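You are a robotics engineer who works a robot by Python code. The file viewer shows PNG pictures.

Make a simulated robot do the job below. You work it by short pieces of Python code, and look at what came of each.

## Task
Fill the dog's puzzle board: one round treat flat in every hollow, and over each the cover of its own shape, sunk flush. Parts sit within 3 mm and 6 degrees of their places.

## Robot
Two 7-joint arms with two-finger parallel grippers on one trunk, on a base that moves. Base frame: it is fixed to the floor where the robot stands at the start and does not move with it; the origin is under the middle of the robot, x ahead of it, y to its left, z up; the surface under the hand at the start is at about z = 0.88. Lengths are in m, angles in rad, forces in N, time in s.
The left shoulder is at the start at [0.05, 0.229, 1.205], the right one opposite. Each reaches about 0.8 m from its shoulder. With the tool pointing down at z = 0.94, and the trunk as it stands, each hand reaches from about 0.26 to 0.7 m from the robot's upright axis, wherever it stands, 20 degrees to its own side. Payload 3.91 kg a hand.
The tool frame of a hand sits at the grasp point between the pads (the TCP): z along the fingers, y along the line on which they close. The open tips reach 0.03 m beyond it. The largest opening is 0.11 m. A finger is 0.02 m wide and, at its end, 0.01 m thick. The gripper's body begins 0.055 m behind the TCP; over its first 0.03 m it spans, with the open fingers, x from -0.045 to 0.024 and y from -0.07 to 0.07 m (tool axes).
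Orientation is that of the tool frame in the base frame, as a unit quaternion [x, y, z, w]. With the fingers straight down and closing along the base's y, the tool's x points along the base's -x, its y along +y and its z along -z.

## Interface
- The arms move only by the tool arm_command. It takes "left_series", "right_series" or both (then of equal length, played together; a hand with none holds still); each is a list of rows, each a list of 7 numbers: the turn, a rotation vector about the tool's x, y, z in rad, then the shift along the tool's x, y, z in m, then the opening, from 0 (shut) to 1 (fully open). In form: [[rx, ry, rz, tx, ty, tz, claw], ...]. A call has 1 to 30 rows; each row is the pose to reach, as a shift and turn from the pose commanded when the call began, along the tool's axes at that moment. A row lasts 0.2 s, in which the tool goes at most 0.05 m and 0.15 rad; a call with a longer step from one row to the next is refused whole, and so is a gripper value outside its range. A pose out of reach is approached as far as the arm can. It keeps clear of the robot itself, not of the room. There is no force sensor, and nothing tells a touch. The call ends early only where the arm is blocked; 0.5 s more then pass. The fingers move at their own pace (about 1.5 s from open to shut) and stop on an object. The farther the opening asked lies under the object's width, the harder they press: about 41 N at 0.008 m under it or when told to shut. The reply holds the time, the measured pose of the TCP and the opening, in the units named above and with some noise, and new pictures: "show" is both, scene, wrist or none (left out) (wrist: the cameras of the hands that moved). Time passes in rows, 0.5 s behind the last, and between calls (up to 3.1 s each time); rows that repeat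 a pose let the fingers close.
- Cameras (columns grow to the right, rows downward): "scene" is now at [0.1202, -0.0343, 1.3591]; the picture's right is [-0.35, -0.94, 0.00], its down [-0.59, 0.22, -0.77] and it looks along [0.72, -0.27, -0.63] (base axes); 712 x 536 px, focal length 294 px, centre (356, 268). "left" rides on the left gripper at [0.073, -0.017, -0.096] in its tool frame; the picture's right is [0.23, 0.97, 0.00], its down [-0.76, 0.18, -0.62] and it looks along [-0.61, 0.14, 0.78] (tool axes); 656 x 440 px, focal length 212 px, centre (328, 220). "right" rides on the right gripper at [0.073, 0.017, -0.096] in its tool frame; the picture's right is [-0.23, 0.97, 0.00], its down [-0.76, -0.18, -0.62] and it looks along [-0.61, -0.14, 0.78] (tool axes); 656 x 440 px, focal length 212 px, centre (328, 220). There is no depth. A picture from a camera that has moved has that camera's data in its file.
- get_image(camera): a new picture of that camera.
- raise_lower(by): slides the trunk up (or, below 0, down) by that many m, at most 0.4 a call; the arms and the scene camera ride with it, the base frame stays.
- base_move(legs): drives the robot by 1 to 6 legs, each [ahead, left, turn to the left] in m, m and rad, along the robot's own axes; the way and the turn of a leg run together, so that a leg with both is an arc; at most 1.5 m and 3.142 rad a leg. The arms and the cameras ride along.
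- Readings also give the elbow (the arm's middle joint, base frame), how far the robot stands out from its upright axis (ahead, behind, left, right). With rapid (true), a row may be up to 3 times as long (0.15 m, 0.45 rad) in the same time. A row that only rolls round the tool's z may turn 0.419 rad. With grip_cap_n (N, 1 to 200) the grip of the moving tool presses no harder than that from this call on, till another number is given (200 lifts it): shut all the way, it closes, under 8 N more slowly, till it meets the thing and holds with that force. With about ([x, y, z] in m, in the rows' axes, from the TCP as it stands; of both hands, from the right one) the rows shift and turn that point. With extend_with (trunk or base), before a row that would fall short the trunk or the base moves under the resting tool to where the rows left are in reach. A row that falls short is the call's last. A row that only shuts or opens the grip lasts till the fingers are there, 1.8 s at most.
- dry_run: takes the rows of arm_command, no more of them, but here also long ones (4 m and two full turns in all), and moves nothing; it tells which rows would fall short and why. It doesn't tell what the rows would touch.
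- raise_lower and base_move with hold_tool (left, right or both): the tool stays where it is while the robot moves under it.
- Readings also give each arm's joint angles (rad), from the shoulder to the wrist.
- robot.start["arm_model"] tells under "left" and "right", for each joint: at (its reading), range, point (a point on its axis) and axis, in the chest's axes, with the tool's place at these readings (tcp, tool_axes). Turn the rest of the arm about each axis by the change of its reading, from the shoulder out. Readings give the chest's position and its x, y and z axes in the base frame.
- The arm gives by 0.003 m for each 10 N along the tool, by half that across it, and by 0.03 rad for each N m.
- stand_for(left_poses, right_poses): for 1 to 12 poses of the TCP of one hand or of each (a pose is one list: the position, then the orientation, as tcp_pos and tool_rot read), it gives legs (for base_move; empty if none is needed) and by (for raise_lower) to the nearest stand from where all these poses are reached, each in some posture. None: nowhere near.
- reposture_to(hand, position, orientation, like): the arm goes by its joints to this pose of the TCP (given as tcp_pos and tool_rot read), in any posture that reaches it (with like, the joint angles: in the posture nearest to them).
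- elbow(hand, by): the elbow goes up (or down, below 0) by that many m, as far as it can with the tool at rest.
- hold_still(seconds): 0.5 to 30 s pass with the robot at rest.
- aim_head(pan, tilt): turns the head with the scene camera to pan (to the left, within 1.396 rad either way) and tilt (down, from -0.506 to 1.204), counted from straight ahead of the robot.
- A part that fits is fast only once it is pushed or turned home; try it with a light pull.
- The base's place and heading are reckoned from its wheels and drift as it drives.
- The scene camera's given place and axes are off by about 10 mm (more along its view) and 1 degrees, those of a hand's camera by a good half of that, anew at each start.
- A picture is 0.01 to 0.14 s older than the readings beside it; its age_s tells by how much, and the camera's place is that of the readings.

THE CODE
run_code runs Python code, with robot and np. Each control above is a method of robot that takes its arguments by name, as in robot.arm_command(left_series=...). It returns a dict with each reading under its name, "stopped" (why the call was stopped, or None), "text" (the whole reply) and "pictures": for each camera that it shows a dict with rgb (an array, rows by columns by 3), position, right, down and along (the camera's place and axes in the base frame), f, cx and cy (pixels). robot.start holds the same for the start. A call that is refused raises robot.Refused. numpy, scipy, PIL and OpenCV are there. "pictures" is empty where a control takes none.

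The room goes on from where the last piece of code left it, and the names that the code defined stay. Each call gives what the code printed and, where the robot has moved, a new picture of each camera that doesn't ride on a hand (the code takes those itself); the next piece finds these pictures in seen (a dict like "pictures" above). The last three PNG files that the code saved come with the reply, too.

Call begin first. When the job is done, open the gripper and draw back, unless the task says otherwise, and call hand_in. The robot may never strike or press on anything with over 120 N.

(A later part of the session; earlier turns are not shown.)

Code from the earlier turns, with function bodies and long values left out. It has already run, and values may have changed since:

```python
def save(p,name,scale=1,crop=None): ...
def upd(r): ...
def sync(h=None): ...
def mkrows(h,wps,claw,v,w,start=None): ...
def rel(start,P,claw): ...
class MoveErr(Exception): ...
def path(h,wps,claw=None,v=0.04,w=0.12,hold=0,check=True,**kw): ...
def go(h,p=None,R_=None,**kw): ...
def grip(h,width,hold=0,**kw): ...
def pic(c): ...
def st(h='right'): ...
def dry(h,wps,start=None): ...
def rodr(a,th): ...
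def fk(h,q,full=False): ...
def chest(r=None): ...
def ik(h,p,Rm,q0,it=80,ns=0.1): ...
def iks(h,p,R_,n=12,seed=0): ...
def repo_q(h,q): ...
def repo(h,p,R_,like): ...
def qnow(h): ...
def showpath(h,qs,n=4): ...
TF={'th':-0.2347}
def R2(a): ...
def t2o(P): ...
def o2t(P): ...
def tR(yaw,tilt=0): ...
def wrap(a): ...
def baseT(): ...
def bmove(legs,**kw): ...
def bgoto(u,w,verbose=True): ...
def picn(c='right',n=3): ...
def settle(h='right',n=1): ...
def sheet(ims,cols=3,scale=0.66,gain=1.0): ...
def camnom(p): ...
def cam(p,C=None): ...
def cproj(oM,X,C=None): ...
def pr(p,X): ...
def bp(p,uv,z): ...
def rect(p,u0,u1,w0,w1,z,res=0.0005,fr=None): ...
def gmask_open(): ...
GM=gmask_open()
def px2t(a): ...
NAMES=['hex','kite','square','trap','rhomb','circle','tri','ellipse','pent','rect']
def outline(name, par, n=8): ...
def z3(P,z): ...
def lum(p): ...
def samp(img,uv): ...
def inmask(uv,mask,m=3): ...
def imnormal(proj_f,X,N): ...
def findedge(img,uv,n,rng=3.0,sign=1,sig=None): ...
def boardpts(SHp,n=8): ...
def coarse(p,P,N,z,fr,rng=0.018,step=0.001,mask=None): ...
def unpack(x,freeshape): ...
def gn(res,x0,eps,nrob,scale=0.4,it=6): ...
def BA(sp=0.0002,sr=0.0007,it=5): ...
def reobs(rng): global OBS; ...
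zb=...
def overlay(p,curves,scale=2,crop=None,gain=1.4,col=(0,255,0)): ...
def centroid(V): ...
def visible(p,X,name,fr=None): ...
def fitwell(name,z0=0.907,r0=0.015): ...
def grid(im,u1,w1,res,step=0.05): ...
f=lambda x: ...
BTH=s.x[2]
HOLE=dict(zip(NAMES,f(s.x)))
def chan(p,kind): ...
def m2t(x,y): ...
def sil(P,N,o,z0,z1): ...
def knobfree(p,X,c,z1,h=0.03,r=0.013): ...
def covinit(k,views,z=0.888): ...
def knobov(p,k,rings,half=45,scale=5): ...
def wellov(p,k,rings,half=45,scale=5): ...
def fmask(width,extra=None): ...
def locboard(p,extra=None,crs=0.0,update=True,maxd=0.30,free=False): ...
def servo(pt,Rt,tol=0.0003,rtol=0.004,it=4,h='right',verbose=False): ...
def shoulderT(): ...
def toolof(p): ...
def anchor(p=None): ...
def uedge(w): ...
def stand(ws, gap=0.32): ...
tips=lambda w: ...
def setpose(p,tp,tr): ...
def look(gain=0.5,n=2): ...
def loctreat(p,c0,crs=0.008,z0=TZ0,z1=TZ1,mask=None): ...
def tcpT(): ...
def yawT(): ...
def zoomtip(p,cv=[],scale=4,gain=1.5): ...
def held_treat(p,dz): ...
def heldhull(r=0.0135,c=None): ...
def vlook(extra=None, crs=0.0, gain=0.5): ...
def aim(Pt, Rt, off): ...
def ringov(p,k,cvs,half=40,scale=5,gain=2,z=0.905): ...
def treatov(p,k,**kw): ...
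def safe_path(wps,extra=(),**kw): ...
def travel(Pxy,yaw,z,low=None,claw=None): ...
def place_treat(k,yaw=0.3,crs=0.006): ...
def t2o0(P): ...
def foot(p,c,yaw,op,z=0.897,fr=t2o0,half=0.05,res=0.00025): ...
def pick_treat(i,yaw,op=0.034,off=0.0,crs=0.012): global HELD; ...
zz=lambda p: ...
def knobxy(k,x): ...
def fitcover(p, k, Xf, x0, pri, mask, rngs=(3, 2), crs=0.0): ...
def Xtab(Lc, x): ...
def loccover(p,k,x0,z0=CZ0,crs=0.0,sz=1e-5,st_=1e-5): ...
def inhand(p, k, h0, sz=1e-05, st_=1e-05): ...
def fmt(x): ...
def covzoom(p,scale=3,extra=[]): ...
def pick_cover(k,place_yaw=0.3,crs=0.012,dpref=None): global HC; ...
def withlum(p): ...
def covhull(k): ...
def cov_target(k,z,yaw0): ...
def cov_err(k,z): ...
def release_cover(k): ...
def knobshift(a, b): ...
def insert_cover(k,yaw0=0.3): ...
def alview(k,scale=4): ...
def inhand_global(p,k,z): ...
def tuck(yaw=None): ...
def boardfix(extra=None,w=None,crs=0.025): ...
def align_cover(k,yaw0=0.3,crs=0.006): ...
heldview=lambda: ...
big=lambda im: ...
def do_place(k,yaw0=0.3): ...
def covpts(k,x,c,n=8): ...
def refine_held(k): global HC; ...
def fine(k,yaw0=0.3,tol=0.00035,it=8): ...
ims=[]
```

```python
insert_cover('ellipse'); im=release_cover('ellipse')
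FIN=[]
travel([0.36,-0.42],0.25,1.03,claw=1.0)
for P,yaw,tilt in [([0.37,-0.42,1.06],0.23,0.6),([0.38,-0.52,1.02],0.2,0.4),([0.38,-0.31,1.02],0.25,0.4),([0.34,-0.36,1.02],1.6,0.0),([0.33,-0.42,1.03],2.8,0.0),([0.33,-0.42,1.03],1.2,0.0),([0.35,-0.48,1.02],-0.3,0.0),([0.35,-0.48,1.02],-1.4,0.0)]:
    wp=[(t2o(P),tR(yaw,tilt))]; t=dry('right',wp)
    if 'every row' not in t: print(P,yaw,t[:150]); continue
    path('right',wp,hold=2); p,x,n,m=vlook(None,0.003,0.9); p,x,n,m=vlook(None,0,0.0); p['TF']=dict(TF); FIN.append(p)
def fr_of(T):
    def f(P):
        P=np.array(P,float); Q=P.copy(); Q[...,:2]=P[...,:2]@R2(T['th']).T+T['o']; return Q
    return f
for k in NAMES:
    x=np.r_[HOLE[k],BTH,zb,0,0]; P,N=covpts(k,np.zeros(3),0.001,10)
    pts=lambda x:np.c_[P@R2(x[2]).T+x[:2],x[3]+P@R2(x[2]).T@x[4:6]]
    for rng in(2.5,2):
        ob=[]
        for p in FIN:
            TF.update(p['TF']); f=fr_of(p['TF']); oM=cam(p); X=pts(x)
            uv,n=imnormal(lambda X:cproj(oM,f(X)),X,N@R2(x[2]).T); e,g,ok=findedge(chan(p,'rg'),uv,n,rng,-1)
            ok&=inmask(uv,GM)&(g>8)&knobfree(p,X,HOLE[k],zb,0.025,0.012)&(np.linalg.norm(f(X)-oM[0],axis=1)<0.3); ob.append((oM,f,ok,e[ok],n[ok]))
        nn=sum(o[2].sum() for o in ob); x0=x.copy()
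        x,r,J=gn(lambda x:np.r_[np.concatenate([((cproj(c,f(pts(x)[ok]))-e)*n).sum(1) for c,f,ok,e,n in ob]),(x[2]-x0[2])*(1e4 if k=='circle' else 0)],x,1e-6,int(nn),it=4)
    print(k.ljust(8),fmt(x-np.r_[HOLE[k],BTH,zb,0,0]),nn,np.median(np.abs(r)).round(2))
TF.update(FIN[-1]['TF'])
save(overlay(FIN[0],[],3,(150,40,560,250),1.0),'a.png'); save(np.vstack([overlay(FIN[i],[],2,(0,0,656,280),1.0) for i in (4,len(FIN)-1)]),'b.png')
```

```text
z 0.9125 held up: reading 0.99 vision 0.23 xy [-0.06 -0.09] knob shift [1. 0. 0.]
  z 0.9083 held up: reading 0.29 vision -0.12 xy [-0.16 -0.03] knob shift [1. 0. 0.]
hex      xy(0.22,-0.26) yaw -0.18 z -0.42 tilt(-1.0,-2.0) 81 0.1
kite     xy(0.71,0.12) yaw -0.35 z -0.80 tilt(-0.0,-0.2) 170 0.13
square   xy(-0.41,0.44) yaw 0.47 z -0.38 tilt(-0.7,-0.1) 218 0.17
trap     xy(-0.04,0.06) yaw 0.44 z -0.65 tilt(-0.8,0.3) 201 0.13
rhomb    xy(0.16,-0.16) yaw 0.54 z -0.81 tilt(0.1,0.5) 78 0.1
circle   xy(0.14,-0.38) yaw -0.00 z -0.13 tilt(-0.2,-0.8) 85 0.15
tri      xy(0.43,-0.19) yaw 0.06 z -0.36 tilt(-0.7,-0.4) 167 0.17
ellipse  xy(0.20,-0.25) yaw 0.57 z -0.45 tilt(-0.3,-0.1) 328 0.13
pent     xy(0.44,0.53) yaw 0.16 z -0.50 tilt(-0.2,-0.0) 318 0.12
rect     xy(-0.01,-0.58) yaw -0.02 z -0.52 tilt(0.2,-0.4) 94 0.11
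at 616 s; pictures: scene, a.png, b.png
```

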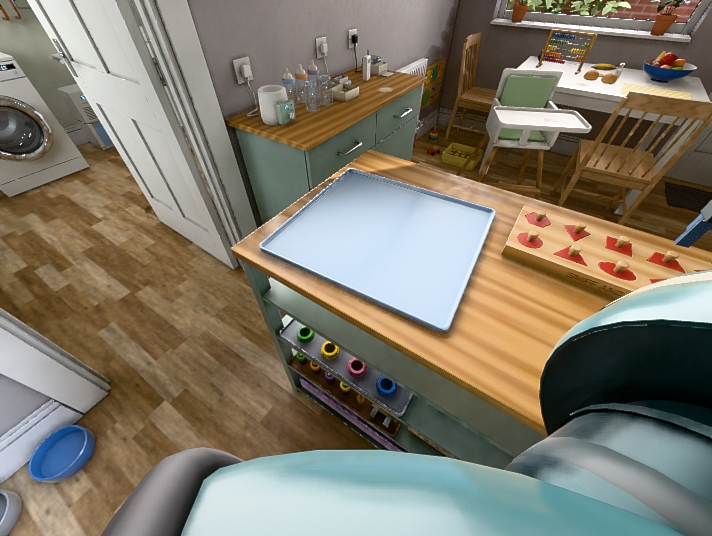

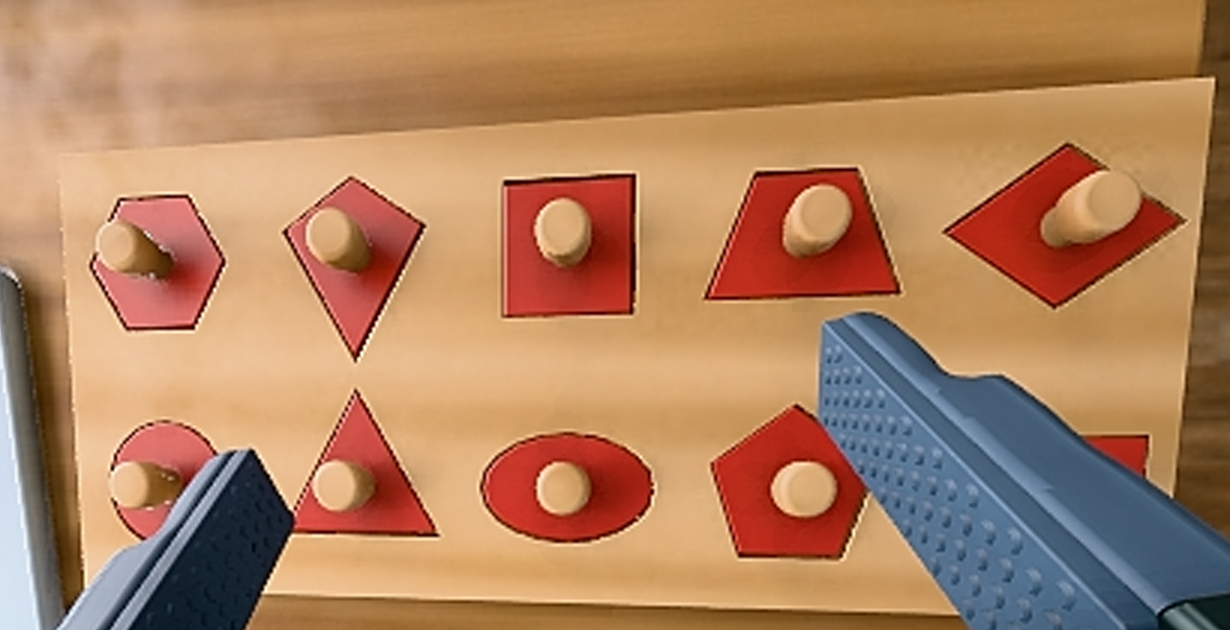

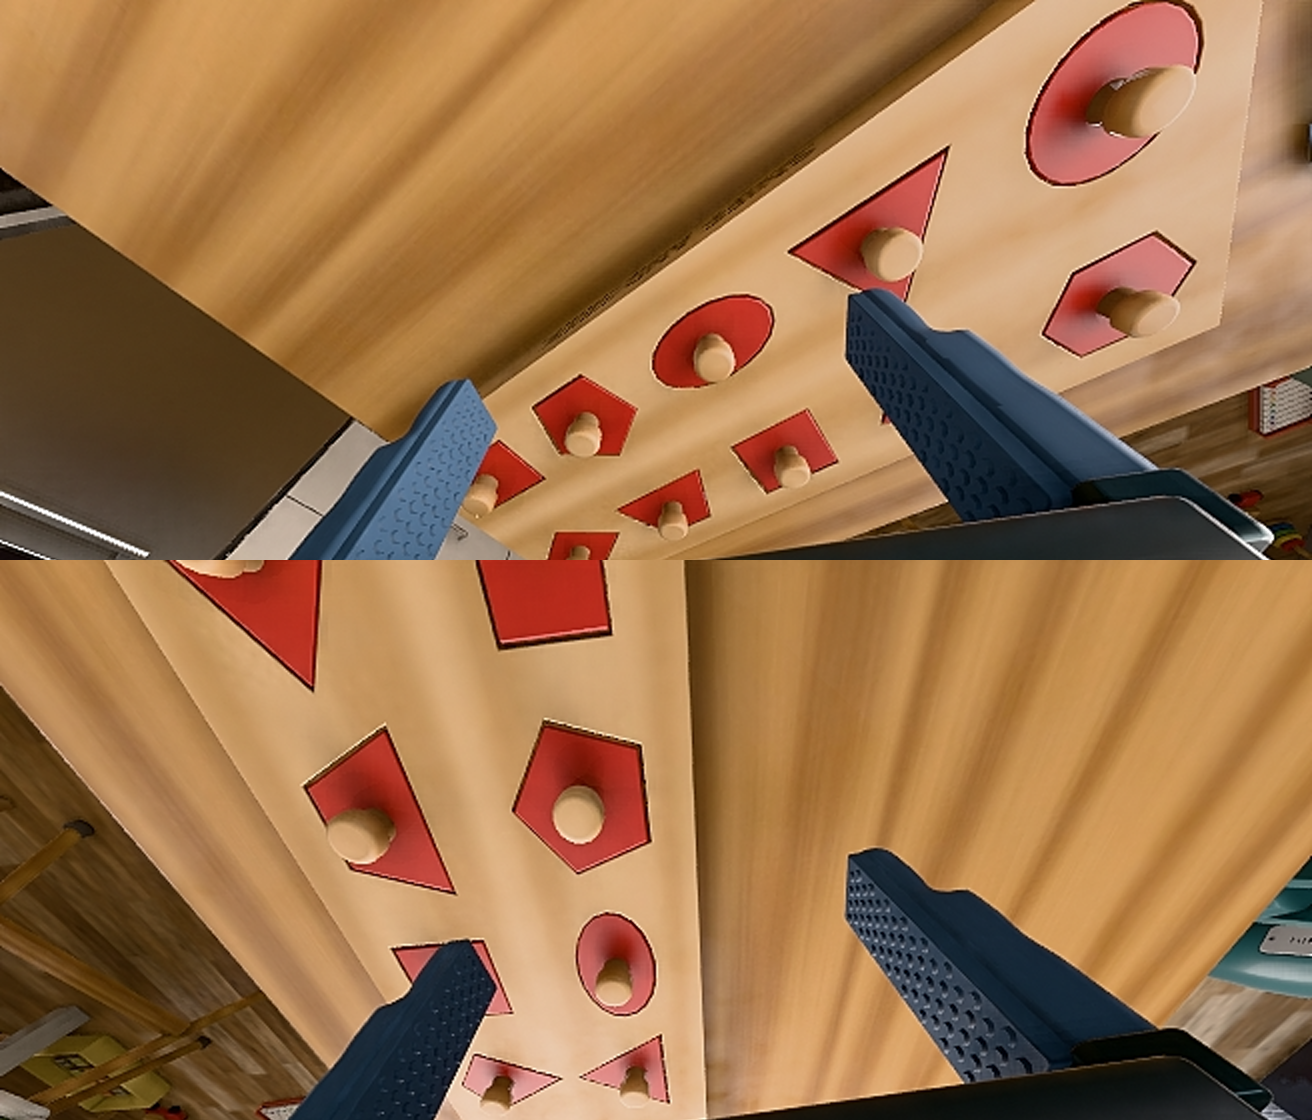

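```python
safe_path([(t2o([0.30,-0.40,1.08]),tR(-0.4)),(t2o([0.22,-0.28,1.10]),tR(0.3))],claw=1.0)
b=baseT(); bgoto(b[0]-0.12,b[1]); st()
r=upd(robot.aim_head(pan=-0.9,tilt=0.65))
```

```text
base [-0.4715 -0.298   1.0761] dt 1.6
right p [ 0.484  -0.3845  1.0985] err mm [0. 0. 0.] rot err [0. 0. 0.] w 0.1098 q [-0.916, 1.351, 1.302, 1.979, -1.546, 1.965, 0.986] elb [0.3352, -0.6211, 1.1731] out [0.352, 0.295, 0.526, 0.591] base [-0.082, -0.2865, 0.871] chest [-0.0837, -0.2864, 1.207]
at 623 s; pictures: scene
```

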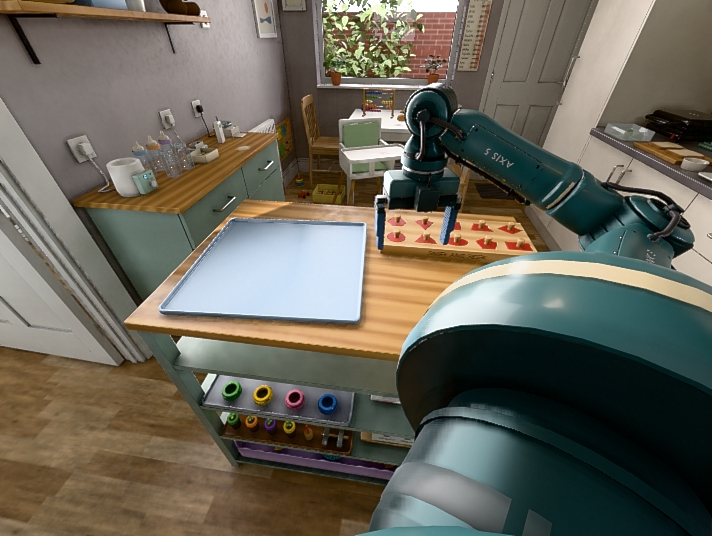

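Request:
hand_in()

```text
Handed in.
```

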